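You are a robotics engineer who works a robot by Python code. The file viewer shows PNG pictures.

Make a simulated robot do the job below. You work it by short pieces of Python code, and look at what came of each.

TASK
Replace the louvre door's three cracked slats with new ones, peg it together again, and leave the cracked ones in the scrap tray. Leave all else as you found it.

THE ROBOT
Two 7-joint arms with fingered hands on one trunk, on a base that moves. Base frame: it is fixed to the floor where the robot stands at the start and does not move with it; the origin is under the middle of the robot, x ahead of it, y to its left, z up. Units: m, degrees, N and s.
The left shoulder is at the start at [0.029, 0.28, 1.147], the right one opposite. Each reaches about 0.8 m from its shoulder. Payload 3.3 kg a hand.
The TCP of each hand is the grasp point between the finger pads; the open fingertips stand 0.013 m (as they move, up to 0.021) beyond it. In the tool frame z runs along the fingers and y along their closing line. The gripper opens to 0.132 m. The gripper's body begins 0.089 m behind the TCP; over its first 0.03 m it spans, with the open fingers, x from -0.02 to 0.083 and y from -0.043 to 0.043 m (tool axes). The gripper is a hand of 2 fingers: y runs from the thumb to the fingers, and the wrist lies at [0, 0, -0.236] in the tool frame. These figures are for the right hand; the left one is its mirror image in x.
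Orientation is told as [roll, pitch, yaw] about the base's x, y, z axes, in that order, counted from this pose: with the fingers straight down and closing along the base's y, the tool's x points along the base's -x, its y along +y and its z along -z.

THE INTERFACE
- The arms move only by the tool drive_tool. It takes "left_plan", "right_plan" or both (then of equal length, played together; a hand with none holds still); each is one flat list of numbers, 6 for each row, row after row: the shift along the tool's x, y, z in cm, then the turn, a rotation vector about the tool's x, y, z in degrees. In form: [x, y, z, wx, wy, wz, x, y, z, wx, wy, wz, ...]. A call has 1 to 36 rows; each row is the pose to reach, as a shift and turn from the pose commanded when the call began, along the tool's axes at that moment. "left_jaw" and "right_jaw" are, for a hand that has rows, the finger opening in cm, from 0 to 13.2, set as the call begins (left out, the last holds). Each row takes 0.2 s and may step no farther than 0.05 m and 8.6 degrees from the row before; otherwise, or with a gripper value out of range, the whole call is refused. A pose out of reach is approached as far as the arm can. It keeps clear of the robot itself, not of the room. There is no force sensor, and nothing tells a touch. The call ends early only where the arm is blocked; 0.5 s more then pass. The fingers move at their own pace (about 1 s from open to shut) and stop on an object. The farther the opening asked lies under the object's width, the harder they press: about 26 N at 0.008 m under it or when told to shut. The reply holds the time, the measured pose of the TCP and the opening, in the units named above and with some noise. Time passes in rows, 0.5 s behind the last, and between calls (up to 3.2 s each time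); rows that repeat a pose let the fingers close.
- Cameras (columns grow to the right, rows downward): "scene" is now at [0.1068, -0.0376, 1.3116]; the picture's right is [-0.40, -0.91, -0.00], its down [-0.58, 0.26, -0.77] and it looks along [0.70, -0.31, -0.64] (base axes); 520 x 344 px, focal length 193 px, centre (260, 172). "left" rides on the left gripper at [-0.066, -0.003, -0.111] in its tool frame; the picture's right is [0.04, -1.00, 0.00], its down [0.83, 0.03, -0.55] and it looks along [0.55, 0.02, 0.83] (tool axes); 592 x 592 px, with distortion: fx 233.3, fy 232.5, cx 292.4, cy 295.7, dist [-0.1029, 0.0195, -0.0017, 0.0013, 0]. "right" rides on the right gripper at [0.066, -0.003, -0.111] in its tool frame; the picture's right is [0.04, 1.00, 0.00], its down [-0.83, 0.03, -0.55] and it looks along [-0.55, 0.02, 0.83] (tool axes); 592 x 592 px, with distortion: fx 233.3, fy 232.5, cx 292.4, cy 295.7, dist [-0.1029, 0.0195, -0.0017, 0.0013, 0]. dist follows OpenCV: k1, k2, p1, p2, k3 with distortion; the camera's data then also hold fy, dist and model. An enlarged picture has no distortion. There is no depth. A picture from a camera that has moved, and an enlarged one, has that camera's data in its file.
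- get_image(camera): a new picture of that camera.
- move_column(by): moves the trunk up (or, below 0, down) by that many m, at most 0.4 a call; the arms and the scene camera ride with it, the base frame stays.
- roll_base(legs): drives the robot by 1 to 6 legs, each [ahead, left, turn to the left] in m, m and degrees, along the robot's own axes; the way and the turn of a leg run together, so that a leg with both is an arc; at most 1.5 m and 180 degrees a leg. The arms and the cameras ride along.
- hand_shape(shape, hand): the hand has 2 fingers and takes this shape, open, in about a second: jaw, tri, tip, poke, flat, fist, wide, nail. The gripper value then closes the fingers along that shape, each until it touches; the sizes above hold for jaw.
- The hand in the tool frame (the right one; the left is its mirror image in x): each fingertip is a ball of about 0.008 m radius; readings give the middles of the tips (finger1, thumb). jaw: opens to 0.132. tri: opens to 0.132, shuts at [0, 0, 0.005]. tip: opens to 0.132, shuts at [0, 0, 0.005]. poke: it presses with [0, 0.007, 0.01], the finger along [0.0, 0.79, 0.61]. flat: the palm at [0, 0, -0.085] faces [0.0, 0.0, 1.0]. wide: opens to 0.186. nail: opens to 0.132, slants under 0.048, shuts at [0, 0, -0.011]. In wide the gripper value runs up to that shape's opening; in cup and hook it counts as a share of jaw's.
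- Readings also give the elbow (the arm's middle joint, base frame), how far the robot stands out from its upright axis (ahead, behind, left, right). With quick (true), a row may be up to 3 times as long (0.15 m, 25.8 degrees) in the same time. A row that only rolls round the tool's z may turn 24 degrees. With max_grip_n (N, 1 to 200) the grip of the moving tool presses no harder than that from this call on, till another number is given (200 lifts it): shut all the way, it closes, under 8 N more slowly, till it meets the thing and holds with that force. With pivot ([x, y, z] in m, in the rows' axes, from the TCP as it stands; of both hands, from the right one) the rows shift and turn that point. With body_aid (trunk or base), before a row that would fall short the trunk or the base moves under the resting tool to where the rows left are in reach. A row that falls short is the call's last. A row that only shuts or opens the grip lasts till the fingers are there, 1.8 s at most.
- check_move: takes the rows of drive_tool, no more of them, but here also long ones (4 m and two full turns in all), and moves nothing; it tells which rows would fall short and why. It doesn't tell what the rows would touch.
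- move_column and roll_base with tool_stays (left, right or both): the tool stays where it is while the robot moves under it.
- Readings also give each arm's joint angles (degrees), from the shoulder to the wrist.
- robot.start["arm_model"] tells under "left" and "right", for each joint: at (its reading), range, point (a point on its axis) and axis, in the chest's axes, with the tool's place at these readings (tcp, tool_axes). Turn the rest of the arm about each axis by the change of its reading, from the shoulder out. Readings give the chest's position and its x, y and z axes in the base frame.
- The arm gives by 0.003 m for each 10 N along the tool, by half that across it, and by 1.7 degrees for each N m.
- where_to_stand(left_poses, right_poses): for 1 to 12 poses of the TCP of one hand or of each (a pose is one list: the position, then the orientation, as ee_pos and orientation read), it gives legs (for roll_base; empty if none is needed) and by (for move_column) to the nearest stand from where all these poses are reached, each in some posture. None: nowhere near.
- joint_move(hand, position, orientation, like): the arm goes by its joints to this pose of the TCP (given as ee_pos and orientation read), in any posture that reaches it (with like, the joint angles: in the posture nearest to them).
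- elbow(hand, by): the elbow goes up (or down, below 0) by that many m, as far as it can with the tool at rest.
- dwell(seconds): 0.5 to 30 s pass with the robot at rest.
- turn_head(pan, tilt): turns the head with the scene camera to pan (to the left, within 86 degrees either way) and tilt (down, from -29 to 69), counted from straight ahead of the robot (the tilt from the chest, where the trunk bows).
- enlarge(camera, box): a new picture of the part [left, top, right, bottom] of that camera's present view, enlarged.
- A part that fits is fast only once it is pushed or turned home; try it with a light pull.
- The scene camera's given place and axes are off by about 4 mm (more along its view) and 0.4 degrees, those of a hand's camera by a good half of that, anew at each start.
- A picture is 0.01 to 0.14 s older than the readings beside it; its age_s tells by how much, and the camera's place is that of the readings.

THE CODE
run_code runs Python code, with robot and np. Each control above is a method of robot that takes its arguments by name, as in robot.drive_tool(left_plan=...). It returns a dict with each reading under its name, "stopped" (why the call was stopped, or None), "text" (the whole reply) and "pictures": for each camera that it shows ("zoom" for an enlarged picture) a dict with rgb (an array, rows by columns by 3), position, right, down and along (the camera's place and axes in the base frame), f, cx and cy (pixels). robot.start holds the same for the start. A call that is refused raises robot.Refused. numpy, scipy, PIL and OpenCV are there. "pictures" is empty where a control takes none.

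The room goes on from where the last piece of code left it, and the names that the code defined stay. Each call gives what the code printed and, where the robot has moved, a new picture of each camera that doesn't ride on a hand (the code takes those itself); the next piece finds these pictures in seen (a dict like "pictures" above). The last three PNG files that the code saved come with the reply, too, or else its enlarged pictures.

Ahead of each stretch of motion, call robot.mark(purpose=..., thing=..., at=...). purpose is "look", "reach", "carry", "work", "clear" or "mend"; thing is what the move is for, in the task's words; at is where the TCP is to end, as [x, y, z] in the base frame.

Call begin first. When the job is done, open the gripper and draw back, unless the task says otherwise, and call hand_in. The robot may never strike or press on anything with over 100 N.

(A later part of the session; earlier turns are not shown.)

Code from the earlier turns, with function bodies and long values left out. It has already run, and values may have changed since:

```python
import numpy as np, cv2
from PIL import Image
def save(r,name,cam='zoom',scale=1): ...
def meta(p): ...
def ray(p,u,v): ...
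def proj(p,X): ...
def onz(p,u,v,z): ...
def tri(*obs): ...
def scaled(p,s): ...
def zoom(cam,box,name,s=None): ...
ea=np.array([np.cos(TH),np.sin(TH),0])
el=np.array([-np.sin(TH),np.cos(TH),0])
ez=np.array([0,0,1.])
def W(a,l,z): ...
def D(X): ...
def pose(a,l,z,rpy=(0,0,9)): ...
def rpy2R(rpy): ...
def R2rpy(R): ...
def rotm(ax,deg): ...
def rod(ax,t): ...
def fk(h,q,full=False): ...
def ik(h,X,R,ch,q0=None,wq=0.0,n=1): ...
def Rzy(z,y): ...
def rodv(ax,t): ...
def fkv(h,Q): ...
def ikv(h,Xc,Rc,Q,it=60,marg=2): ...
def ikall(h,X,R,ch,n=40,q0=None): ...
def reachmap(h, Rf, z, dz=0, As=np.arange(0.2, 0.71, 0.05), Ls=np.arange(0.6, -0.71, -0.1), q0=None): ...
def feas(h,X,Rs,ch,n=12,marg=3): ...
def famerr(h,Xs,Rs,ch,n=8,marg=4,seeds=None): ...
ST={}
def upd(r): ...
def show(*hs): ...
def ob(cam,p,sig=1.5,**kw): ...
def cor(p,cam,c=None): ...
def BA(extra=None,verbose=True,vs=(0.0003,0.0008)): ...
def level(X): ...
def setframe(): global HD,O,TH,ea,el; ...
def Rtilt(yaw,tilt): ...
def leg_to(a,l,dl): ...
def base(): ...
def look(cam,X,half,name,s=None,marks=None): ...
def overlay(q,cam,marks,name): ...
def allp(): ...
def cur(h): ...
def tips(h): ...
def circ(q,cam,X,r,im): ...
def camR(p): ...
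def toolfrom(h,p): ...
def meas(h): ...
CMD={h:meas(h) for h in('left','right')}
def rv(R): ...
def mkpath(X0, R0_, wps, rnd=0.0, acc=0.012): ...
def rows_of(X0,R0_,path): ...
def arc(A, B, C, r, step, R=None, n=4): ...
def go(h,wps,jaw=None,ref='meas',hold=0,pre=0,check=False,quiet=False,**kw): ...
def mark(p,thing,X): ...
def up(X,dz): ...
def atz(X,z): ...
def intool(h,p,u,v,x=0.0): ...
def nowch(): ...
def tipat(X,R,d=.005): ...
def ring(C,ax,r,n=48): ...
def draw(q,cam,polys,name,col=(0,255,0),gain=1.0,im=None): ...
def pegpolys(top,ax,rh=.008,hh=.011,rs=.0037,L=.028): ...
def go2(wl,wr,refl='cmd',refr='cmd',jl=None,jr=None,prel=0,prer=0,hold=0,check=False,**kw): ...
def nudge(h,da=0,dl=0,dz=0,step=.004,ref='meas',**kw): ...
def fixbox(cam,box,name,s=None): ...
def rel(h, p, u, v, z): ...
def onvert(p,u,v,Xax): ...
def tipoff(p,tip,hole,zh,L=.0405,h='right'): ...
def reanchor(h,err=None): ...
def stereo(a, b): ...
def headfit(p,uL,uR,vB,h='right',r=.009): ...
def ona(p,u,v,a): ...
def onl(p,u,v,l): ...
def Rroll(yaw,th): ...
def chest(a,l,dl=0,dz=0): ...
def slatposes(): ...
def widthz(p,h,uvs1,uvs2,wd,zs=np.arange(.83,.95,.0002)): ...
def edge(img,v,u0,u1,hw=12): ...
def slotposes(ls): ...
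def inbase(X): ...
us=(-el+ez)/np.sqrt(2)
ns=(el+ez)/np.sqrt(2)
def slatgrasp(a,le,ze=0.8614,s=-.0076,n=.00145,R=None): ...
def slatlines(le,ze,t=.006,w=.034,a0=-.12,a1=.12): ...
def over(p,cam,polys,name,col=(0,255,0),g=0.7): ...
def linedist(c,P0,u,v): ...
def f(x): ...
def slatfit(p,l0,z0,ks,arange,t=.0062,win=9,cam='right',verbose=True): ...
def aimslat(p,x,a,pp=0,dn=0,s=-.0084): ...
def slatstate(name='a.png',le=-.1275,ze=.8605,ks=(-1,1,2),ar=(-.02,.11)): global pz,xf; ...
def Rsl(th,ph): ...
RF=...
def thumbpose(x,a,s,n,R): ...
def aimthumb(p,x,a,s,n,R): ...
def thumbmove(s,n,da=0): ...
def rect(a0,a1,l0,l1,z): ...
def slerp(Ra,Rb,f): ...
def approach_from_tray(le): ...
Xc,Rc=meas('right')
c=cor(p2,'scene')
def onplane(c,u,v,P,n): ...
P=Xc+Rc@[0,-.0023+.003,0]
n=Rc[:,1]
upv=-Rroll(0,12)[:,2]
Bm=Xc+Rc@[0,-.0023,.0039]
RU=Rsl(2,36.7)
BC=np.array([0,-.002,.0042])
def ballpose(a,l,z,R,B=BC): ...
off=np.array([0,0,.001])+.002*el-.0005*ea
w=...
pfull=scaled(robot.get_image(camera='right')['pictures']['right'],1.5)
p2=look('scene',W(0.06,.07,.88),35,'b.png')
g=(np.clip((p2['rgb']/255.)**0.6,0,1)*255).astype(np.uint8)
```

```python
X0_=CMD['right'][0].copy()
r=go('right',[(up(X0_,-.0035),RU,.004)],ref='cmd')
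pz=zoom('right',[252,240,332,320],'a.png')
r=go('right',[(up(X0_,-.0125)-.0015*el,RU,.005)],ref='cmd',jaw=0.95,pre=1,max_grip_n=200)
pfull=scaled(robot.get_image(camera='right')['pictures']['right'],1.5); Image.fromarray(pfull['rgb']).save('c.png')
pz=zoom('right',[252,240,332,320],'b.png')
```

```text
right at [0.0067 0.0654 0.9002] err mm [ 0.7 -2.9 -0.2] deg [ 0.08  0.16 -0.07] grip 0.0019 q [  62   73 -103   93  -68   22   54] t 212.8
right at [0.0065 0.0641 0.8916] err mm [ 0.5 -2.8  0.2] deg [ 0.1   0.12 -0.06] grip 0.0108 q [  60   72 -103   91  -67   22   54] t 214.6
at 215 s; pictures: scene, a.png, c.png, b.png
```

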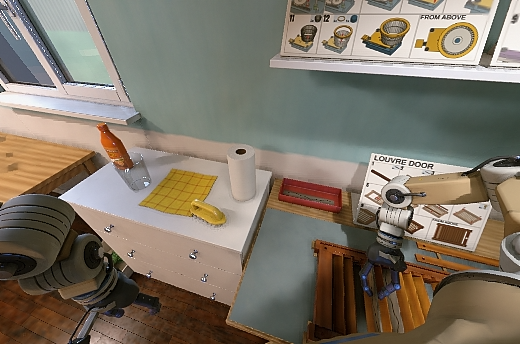

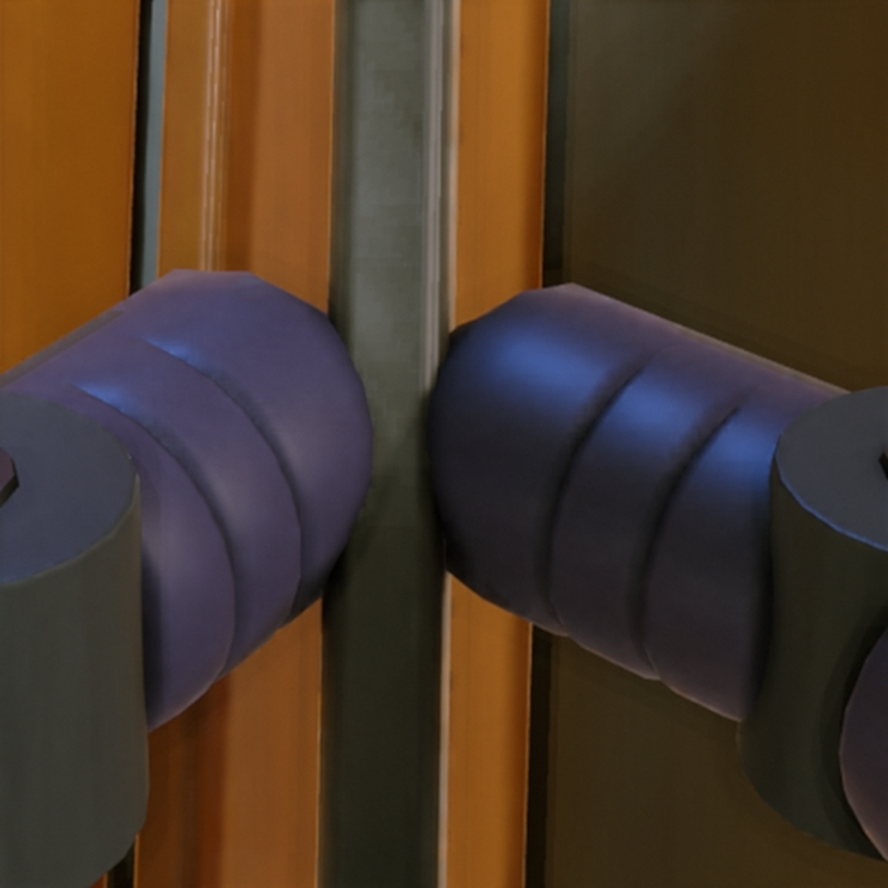

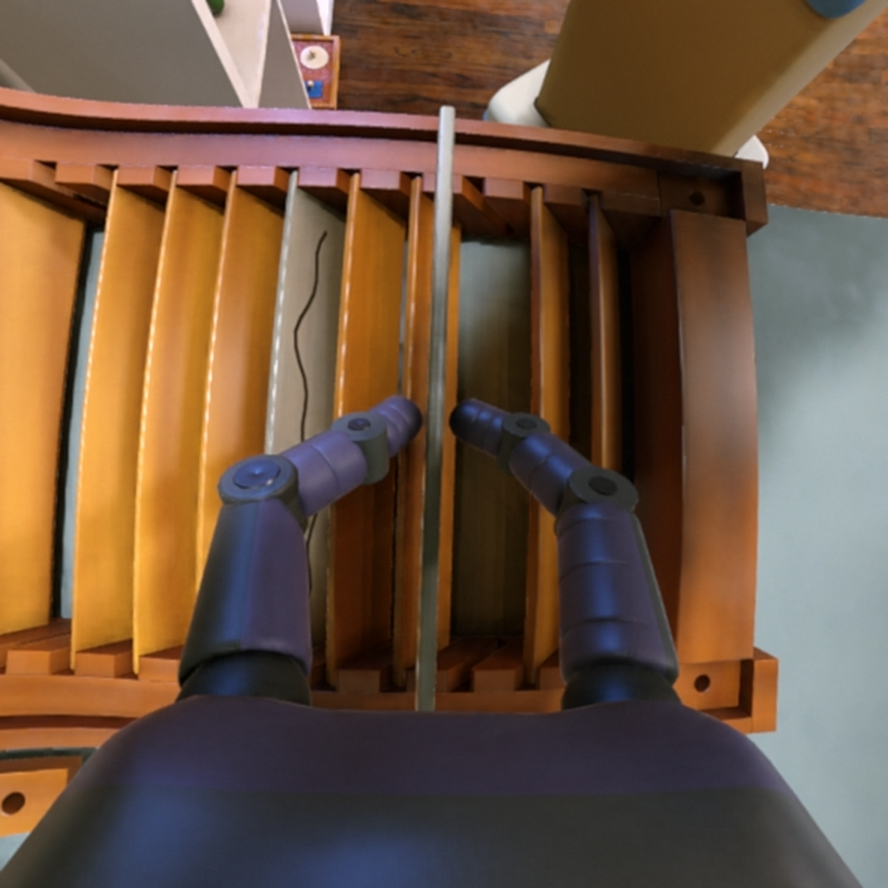

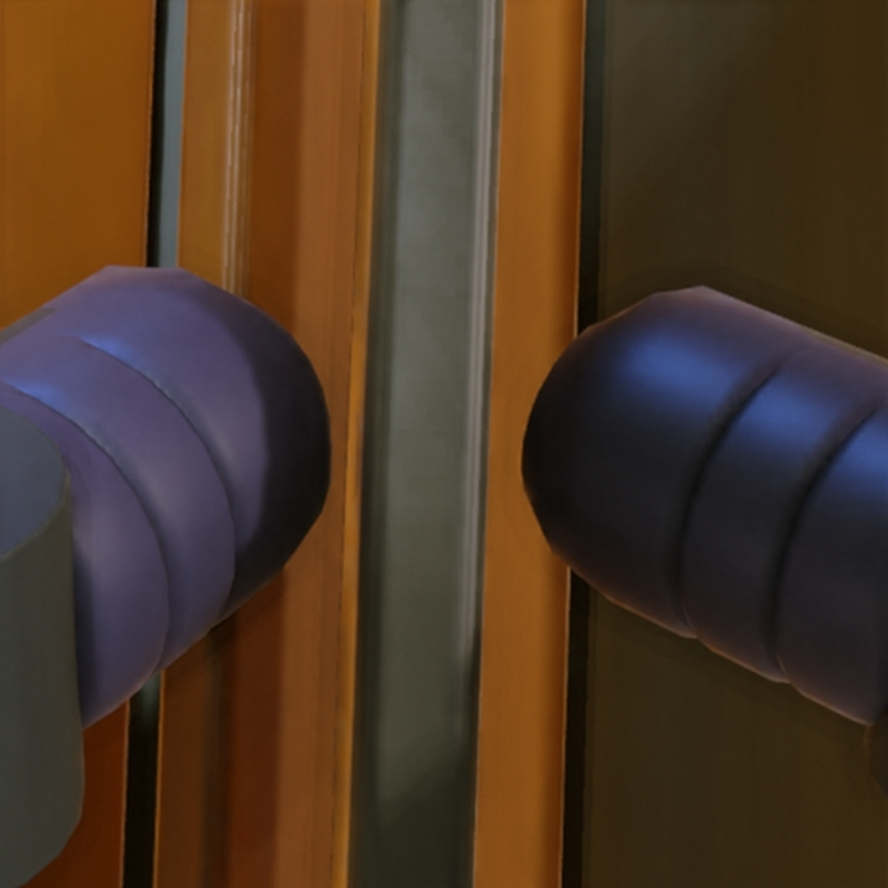

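```python
r=go('right',[],jaw=0,ref='cmd',hold=1,max_grip_n=11)
print(ST['right_fingertips'])
RT=rotm(ez,-90)@Rsl(25,35)
Xr,Rr=CMD['right']; TR2=W(.396,.278,.872)
def to_tray(Xr,Rr,TR):
    return [(up(Xr,.012),Rr,.01),(up(Xr,.045)+.01*ea+.01*el,Rr,.02),(W(.29,.255,.95),slerp(Rr,RT,.88),.04,8.3),(W(.365,.276,.925),RT,.025),(W(.388,.278,.90),RT,.02),(TR,RT,.012)]
w=to_tray(Xr,Rr,TR2)
r=go('right',w,ref='cmd',check=True)
if ST['right_grip_width']>.003 and 'every row' in r['text']:
    mark('carry','cracked slat',TR2)
    r=go('right',w,ref='cmd')
    print([l for l in r['text'].split('\n') if 'reach' in l or 'short' in l])
pt=look('scene',W(.398,.279,.87),32,'a.png')
pfull=scaled(robot.get_image(camera='right')['pictures']['right'],1.5); Image.fromarray(pfull['rgb']).save('c.png')
```

```text
right at [0.0067 0.0642 0.8917] err mm [ 0.6 -2.7  0.2] deg [ 0.1   0.05 -0.09] grip 0.0055 q [  60   72 -103   91  -67   22   54] t 215.5
[[0.0004, 0.0088, 0.0047], [-0.0006, -0.0086, 0.0036]]
23 right hand would fall short: row 23 (row 23: the arm is stretched; short by 0.004 m and 0.0 degrees; the last pose is in reach with the trunk moved by -0.1 m; with body_aid the robot looks for a place from which the rows are in reach)
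right fingertips at the last pose, as now bent (base frame): [[1.075, 0.095, 0.871], [1.059, 0.093, 0.864]]
at 216 s; pictures: scene, a.png, c.png
```

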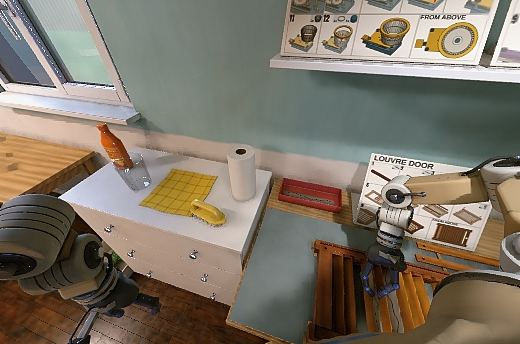

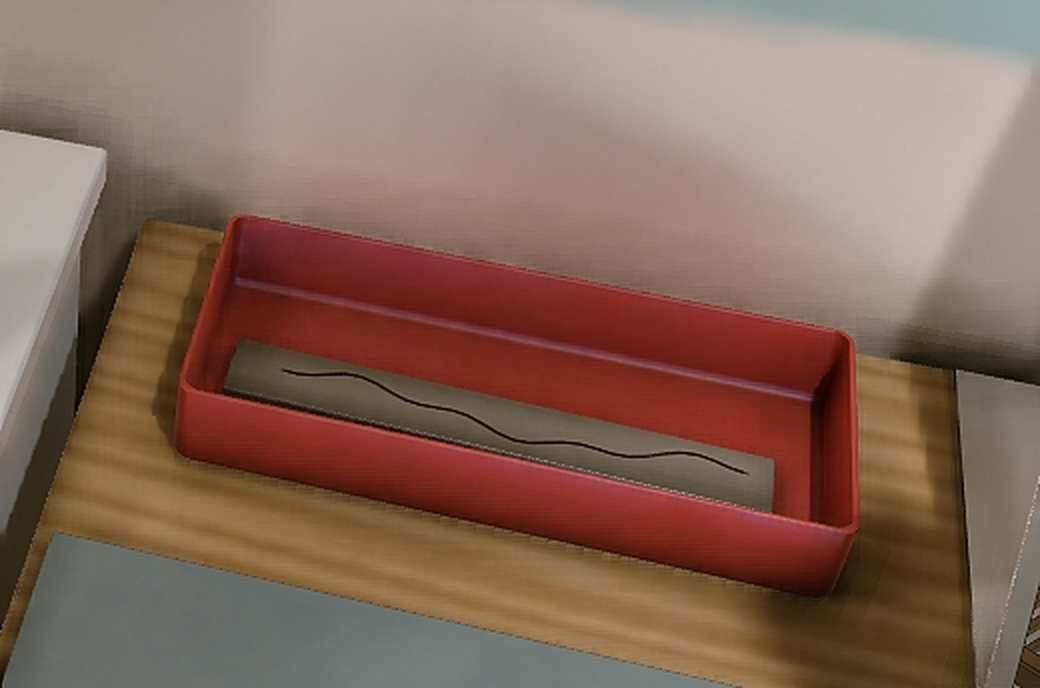

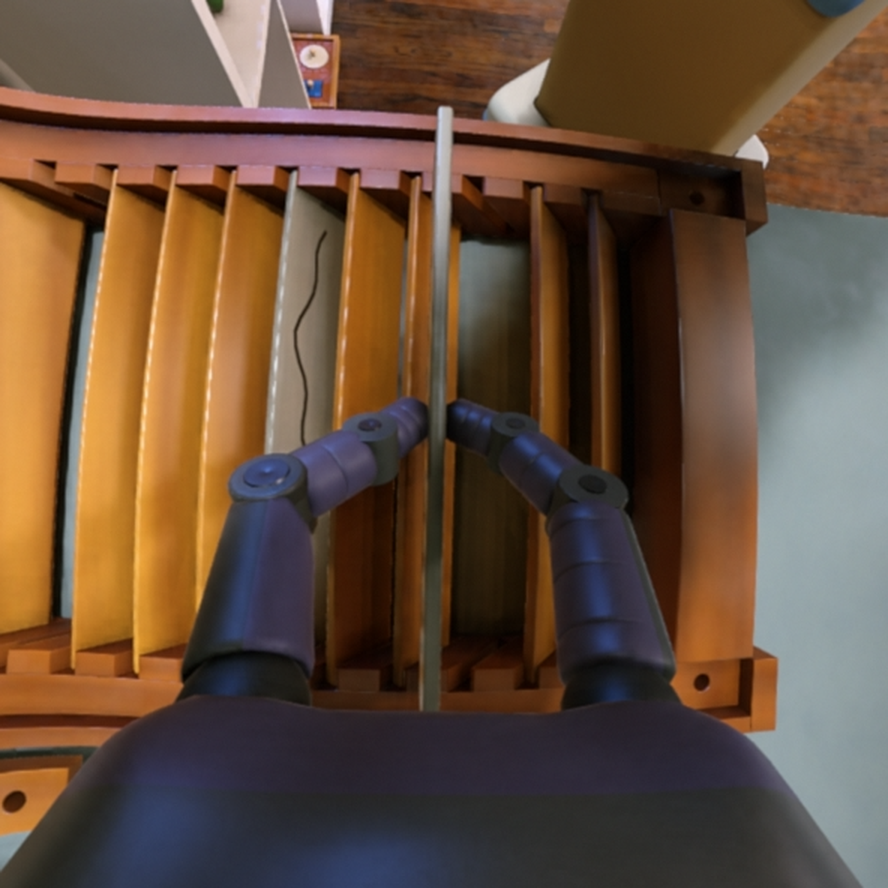

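```python
RT=rotm(ez,-90)@Rsl(27,34); TR2=W(.393,.277,.874)
w=to_tray(Xr,Rr,TR2)
r=go('right',w,ref='cmd',check=True)
if 'every row' in r['text']:
    mark('carry','cracked slat',TR2)
    r=go('right',w,ref='cmd')
    print([l for l in r['text'].split('\n') if 'reach' in l or 'short' in l])
pt=look('scene',W(.398,.279,.87),32,'a.png')
pfull=scaled(robot.get_image(camera='right')['pictures']['right'],1.5); Image.fromarray(pfull['rgb']).save('c.png')
```

```text
23 every row is in reach
right fingertips at the last pose, as now bent (base frame): [[1.072, 0.094, 0.873], [1.057, 0.092, 0.866]]
right at [0.3954 0.2772 0.8713] err mm [ 2.4  0.2 -2.7] deg [-0.1   0.02 -0.08] grip 0.0055 q [ 55  41 -88  25 -16  25 121] t 221.0
[]
at 221 s; pictures: scene, a.png, c.png
```

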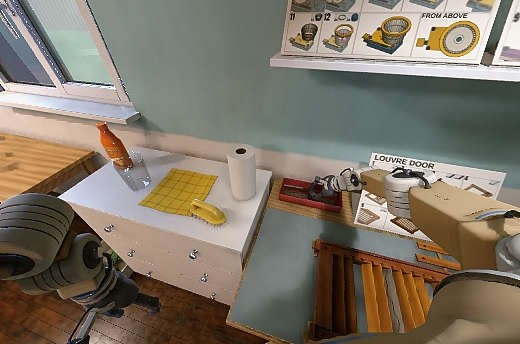

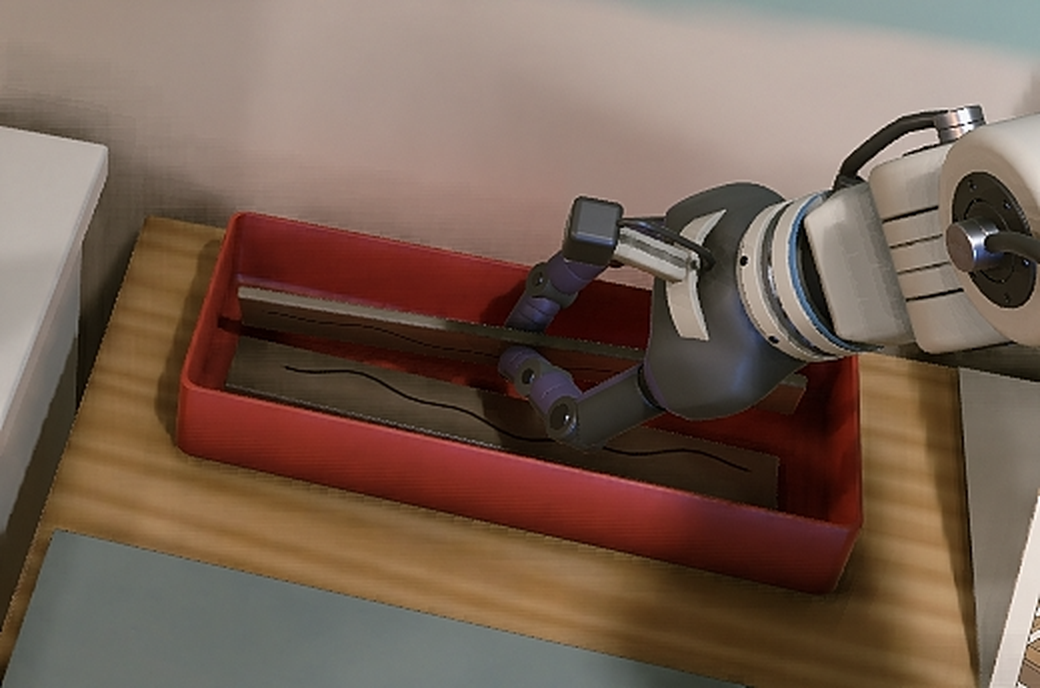

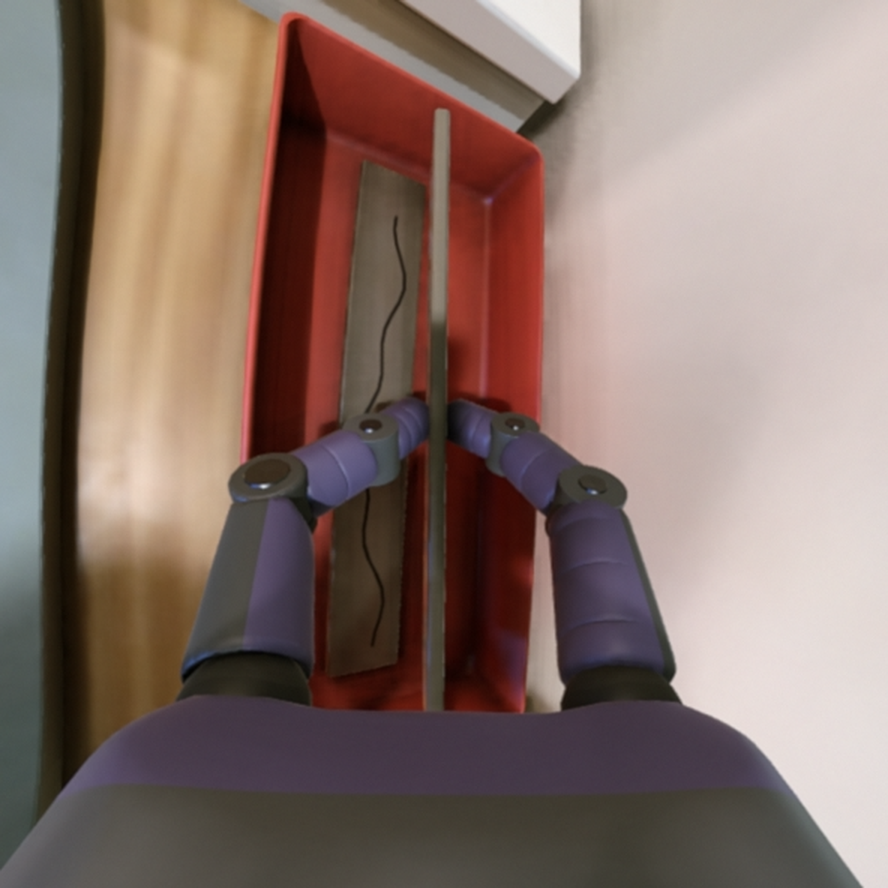

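```python
le6=-.0078
TB=np.array([0,-.0135,.0046])
def approach_from_tray(le):
    P1=thumbpose((le,.8603),.004,.015,-.0075,RF)+.0015*el+.0015*ez; P0=P1+.02*us+.012*ns
    return [(W(.385,.277,.90),RT,.018),(W(.36,.272,.925),RT,.025),(W(.27,.235,.945),slerp(RT,RF,.2),.04,8.3),(P0+.02*ez+.04*ea+.02*el,slerp(RT,RF,.93),.04,8.3),(P0,RF,.02),(P1,RF,.01)]
w=approach_from_tray(le6)
r=go('right',w,ref='cmd',check=True)
mark('clear','cracked slat',W(.385,.277,.90))
r=go('right',[],ref='cmd',jaw=0.95,hold=2,max_grip_n=200)
mark('reach','cracked slat',W(.006,le6+.004,.861))
r=go('right',w,ref='cmd',hold=2)
print([l for l in r['text'].split('\n') if 'reach' in l or 'short' in l])
slatstate('a.png',le=le6,ks=(-2,-1,0,1,2),ar=(-.06,.06))
pfull=scaled(robot.get_image(camera='right')['pictures']['right'],1.5); Image.fromarray(pfull['rgb']).save('c.png')
pt=look('scene',W(.398,.279,.87),32,'b.png')
```

```text
21 every row is in reach
right fingertips at the last pose, as now bent (base frame): [[0.717, -0.239, 0.87], [0.72, -0.255, 0.868]]
right at [0.3954 0.2771 0.8715] err mm [ 2.4  0.1 -2.5] deg [-0.08  0.02 -0.07] grip 0.0077 q [ 55  41 -88  25 -16  25 121] t 222.4
right at [ 0.0059 -0.0104  0.8713] err mm [-0.3 -0.6 -2.6] deg [-0.06  0.09 -0.04] grip 0.0088 q [ 42  88 -98  94 -47  23  39] t 227.3
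[]
fit [-0.007  0.859] n [(-2, 16), (-1, 6), (0, 27), (1, 20), (2, 18)] med 0.53
finger s,n 1.3 13.9 [-0.0003, 0.0118, 0.0045]
thumb s,n 14.4 -7.2 [0.0006, -0.013, 0.0055]
at 227 s; pictures: scene, a.png, c.png, b.png
```

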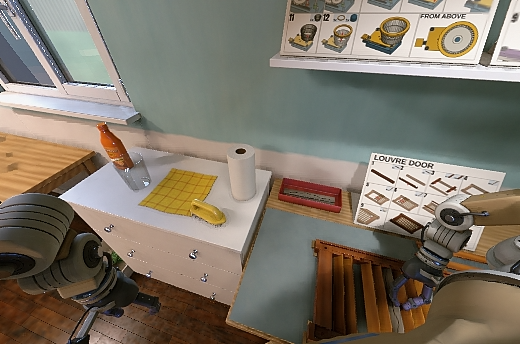

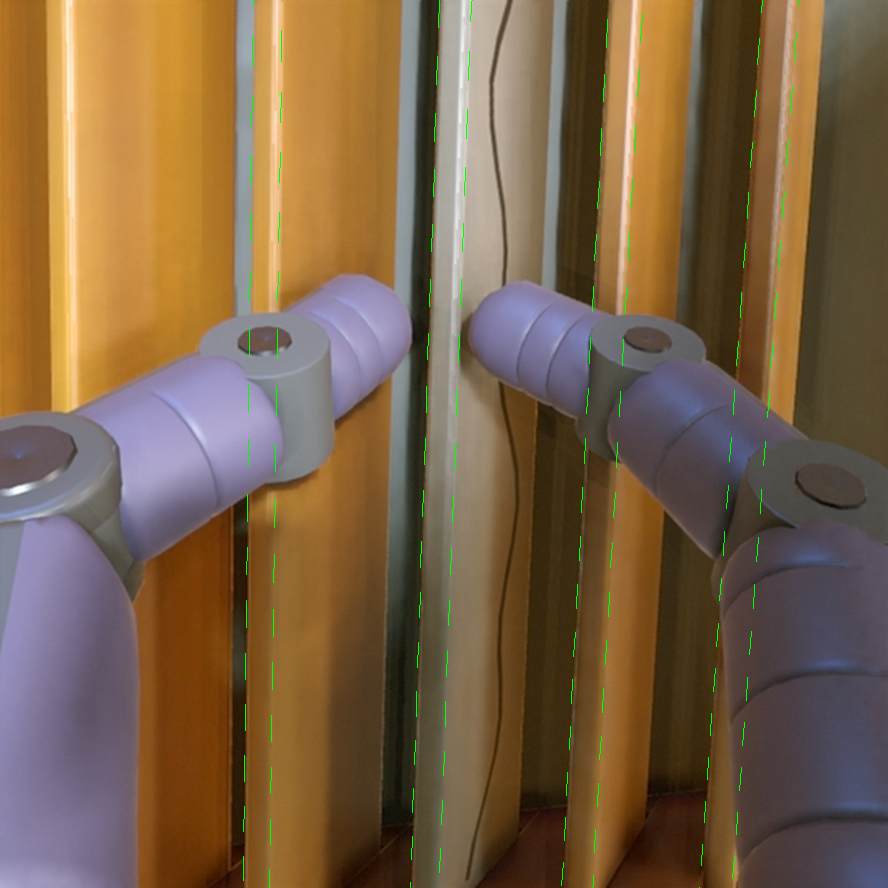

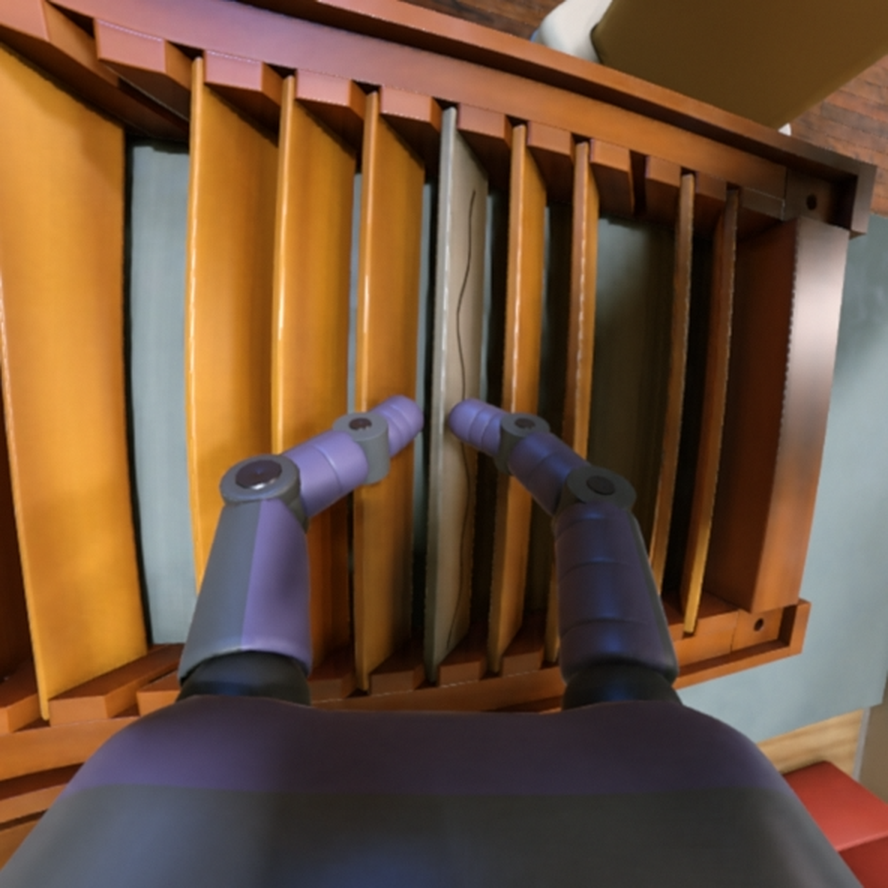

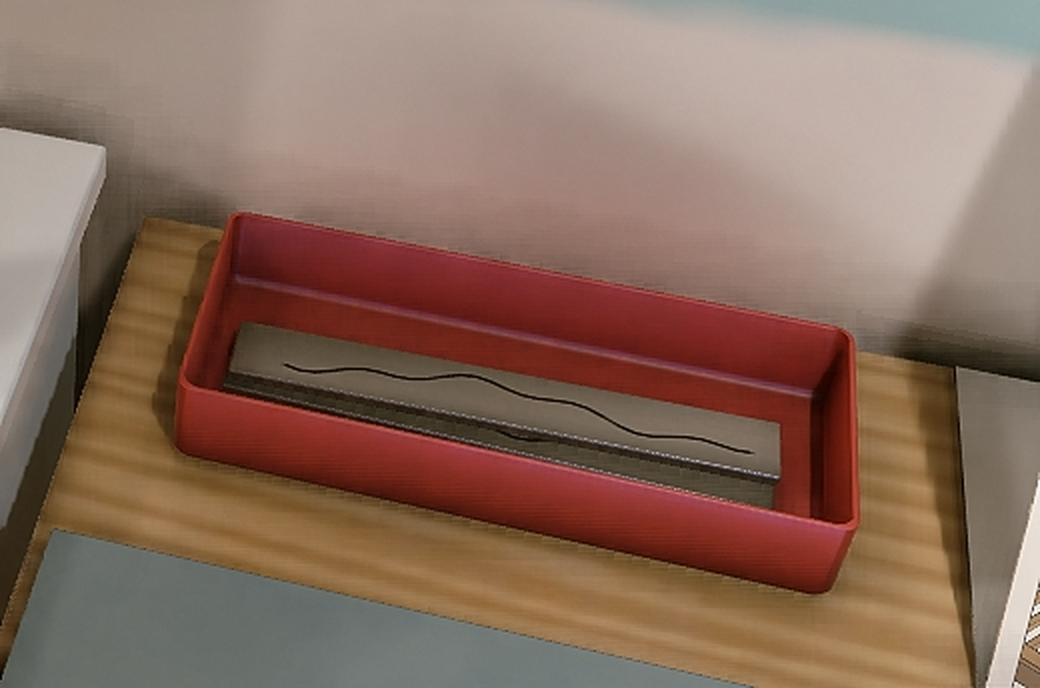

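```python
c=cor(pfull,'right'); Xc,Rc=toolfrom('right',pfull)
an=D(onz(c,449,107,xf[1]))[0]; af=D(onz(c,431,683,xf[1]))[0]; at=D(Xc+Rc@[0,0,.005])[0]; print(an,af,(an+af)/2,at)
da=(an+af)/2+.003-at
TB=np.array([0,-.013,.005])
T1=thumbmove(.008,-.0093,da); T2=thumbmove(-.003,-.0099,da)
r=go('right',[(T1,RF,.004),(T2,RF,.003)],ref='cmd')
slatstate('c.png',le=le6,ks=(-2,-1,1,2),ar=(-.06,.06))
r=go('right',[],jaw=0,ref='cmd',hold=1,max_grip_n=11)
slatstate('a.png',le=le6,ks=(-2,-1,1,2),ar=(-.06,.06))
```

```text
-0.1196607310002453 0.12257912286955827 0.0014591959346564876 0.003511826866887469
right at [ 0.0072 -0.002   0.8614] err mm [ 0.1 -2.5  1.9] deg [-0.25  0.1  -0.12] grip 0.0092 q [ 41  85 -98  92 -46  22  40] t 229.0
fit [-0.0076  0.8609] n [(-2, 0), (-1, 6), (1, 20), (2, 15)] med 0.13
finger s,n -13.1 10.7 [-0.0009, 0.0106, 0.0046]
thumb s,n 0.1 -9.3 [0.0003, -0.0134, 0.0051]
right at [ 0.0076 -0.0008  0.8603] err mm [ 0.5 -1.3  0.8] deg [ 0.22  0.17 -0.05] grip 0.0051 q [ 41  85 -98  92 -46  23  40] t 230.0
fit [-0.0078  0.8616] n [(-2, 0), (-1, 12), (1, 21), (2, 15)] med 0.7
finger s,n -14.5 9.2 [0.0005, 0.009, 0.0053]
thumb s,n -1.7 -9.6 [-0.0004, -0.0137, 0.0042]
at 230 s; pictures: scene, c.png, a.png
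```

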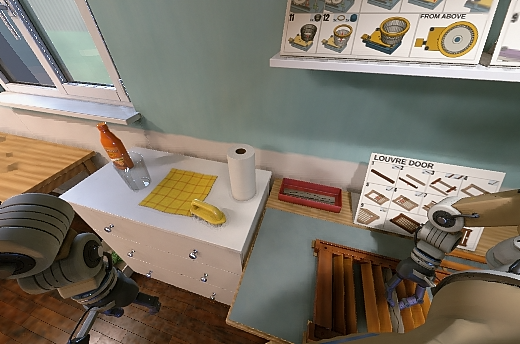

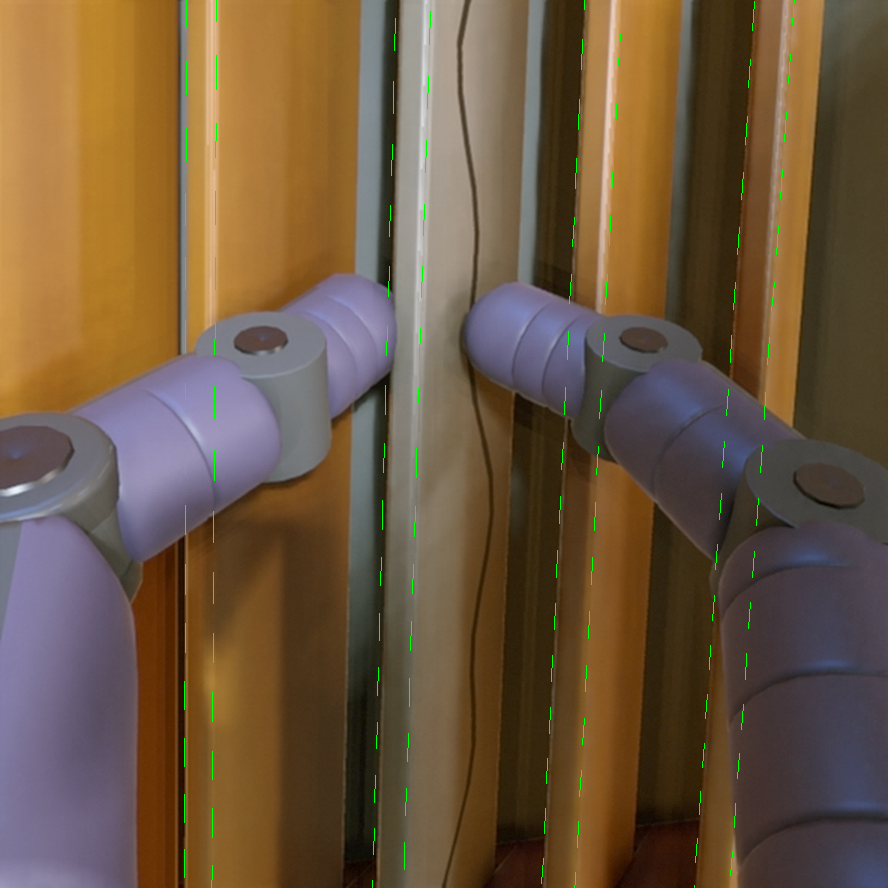

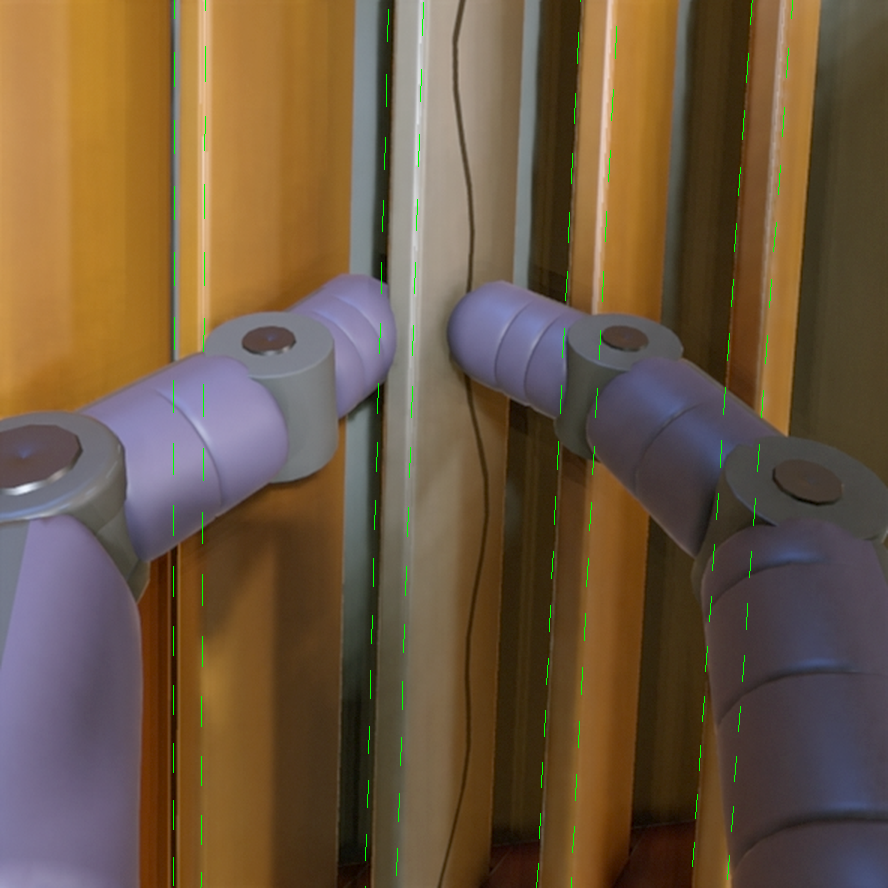

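```python
S0_=CMD['right'][0].copy()
mark('work','cracked slat',S0_+.03*us+.014*ea)
w=[(S0_+p_*us+n_*ns,RF,.004) for p_,n_ in ((.002,.0003),(.010,.0004),(.022,.001))]
r=go('right',w,ref='cmd')
print(ST['right_fingertips'])
pfull=scaled(robot.get_image(camera='right')['pictures']['right'],1.5); Image.fromarray(pfull['rgb']).save('c.png')
slatstate('a.png',le=le6,ks=(-2,-1,1,2),ar=(-.06,.06))
```

```text
right at [ 0.0068 -0.015   0.8746] err mm [-0.3 -0.7 -1.2] deg [ 0.48  0.06 -0.11] grip 0.0042 q [ 41  89 -98  93 -47  24  38] t 231.7
[[0.0005, 0.009, 0.0053], [-0.0004, -0.0137, 0.0042]]
fit [-0.0076  0.8611] n [(-2, 16), (-1, 7), (1, 20), (2, 17)] med 0.47
finger s,n 6.2 9.5 [0.0005, 0.009, 0.0053]
thumb s,n 18.9 -9.4 [-0.0004, -0.0137, 0.0042]
at 232 s; pictures: scene, c.png, a.png
```

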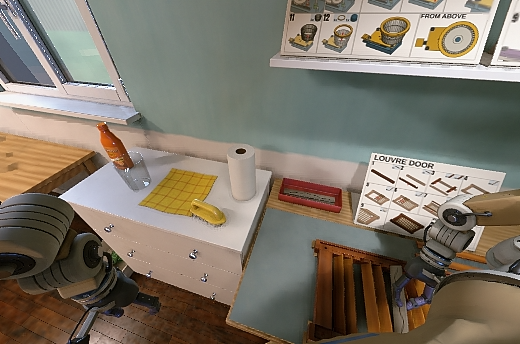

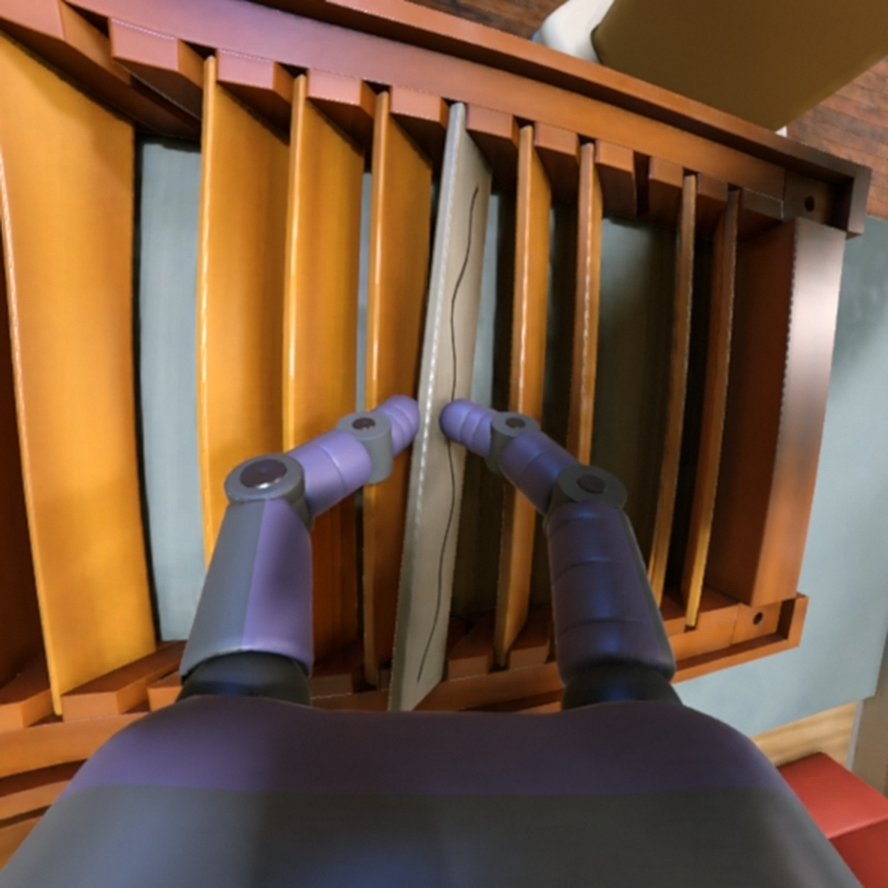

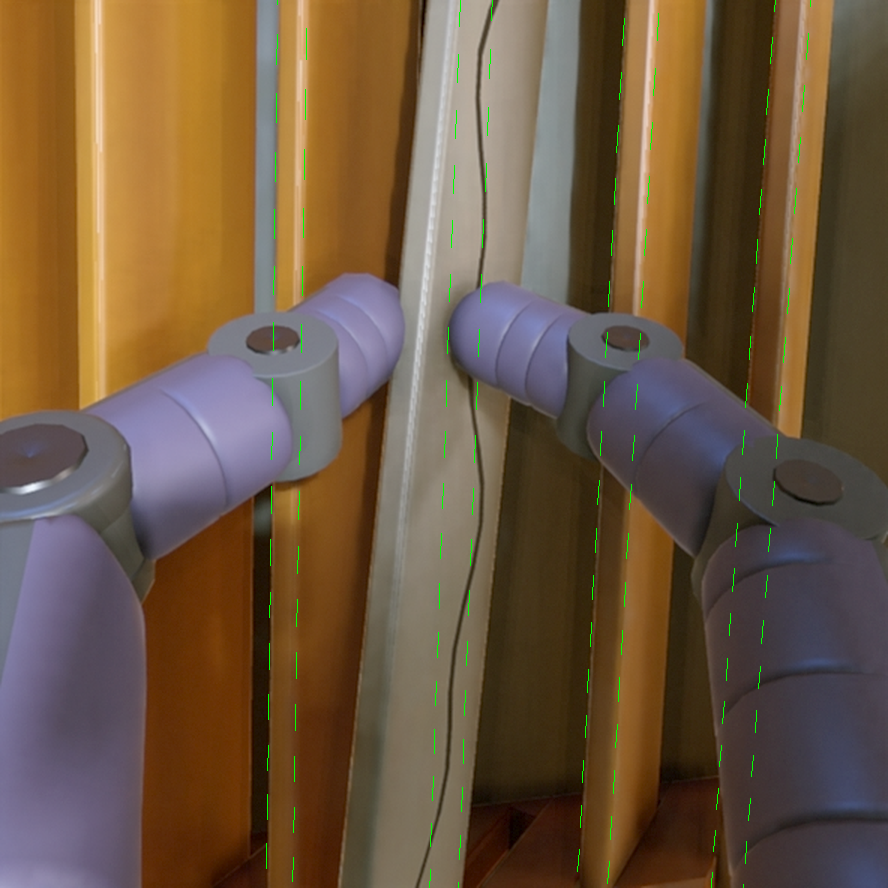

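```python
S1_=CMD['right'][0].copy()
S2_=S1_+.008*us+.005*ns+.0145*ea
w=[(S1_+.006*us+.0035*ns+.001*ea,RF,.004),(S2_,RF,.004),(S2_+.010*ez-.003*el+.001*ea,RF,.006),(S2_+.03*ez-.006*el,RF,.012)]
r=go('right',w,ref='cmd')
print(ST['right_fingertips'])
pfull=scaled(robot.get_image(camera='right')['pictures']['right'],1.5); Image.fromarray(pfull['rgb']).save('c.png')
pz=zoom('right',[252,240,332,320],'a.png')
```

```text
right at [ 0.0235 -0.0233  0.9151] err mm [ 1.9 -0.9  0.2] deg [-0.01  0.15 -0.13] grip 0.0031 q [ 45  94 -92  95 -57  26  35] t 234.3
[[0.0002, 0.0071, 0.0039], [-0.0004, -0.0096, 0.0044]]
at 234 s; pictures: scene, c.png, a.png
```

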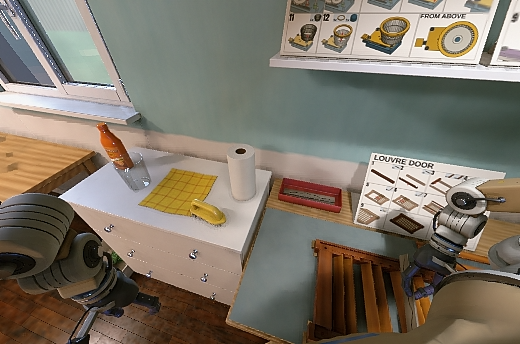

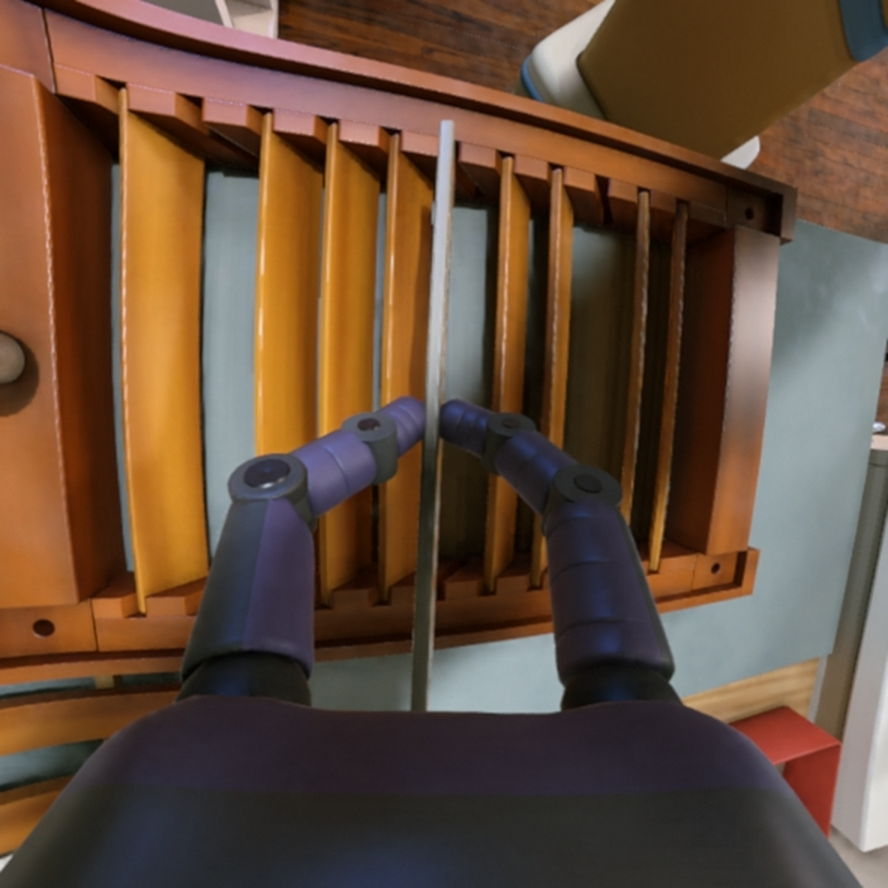

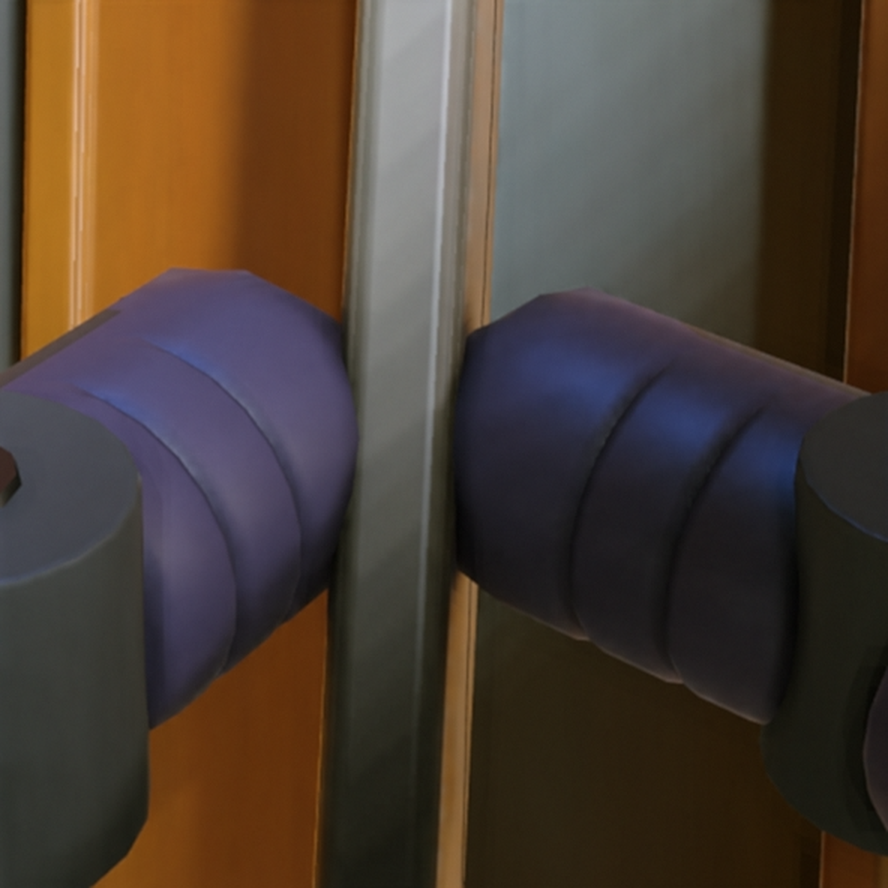

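```python
Xr,Rr=CMD['right']; TR3=W(.395,.277,.879)
w=[(up(Xr,.02)+.015*ea+.015*el,Rr,.02),(W(.29,.245,.95),slerp(Rr,RT,.88),.04,8.3),(W(.365,.276,.925),RT,.025),(W(.388,.278,.90),RT,.02),(TR3,RT,.012)]
r=go('right',w,ref='cmd',check=True)
if 'every row' in r['text']:
    mark('carry','cracked slat',TR3)
    r=go('right',w,ref='cmd')
    print([l for l in r['text'].split('\n') if 'reach' in l or 'short' in l])
pt=look('scene',W(.398,.279,.87),32,'a.png')
pfull=scaled(robot.get_image(camera='right')['pictures']['right'],1.5); Image.fromarray(pfull['rgb']).save('c.png')
```

```text
21 every row is in reach
right fingertips at the last pose, as now bent (base frame): [[1.073, 0.094, 0.878], [1.058, 0.092, 0.87]]
right at [0.3973 0.275  0.876 ] err mm [ 2.3 -2.  -3. ] deg [0.09 0.16 0.03] grip 0.0031 q [ 55  40 -82  23 -21  25 114] t 239.1
[]
at 239 s; pictures: scene, a.png, c.png
```

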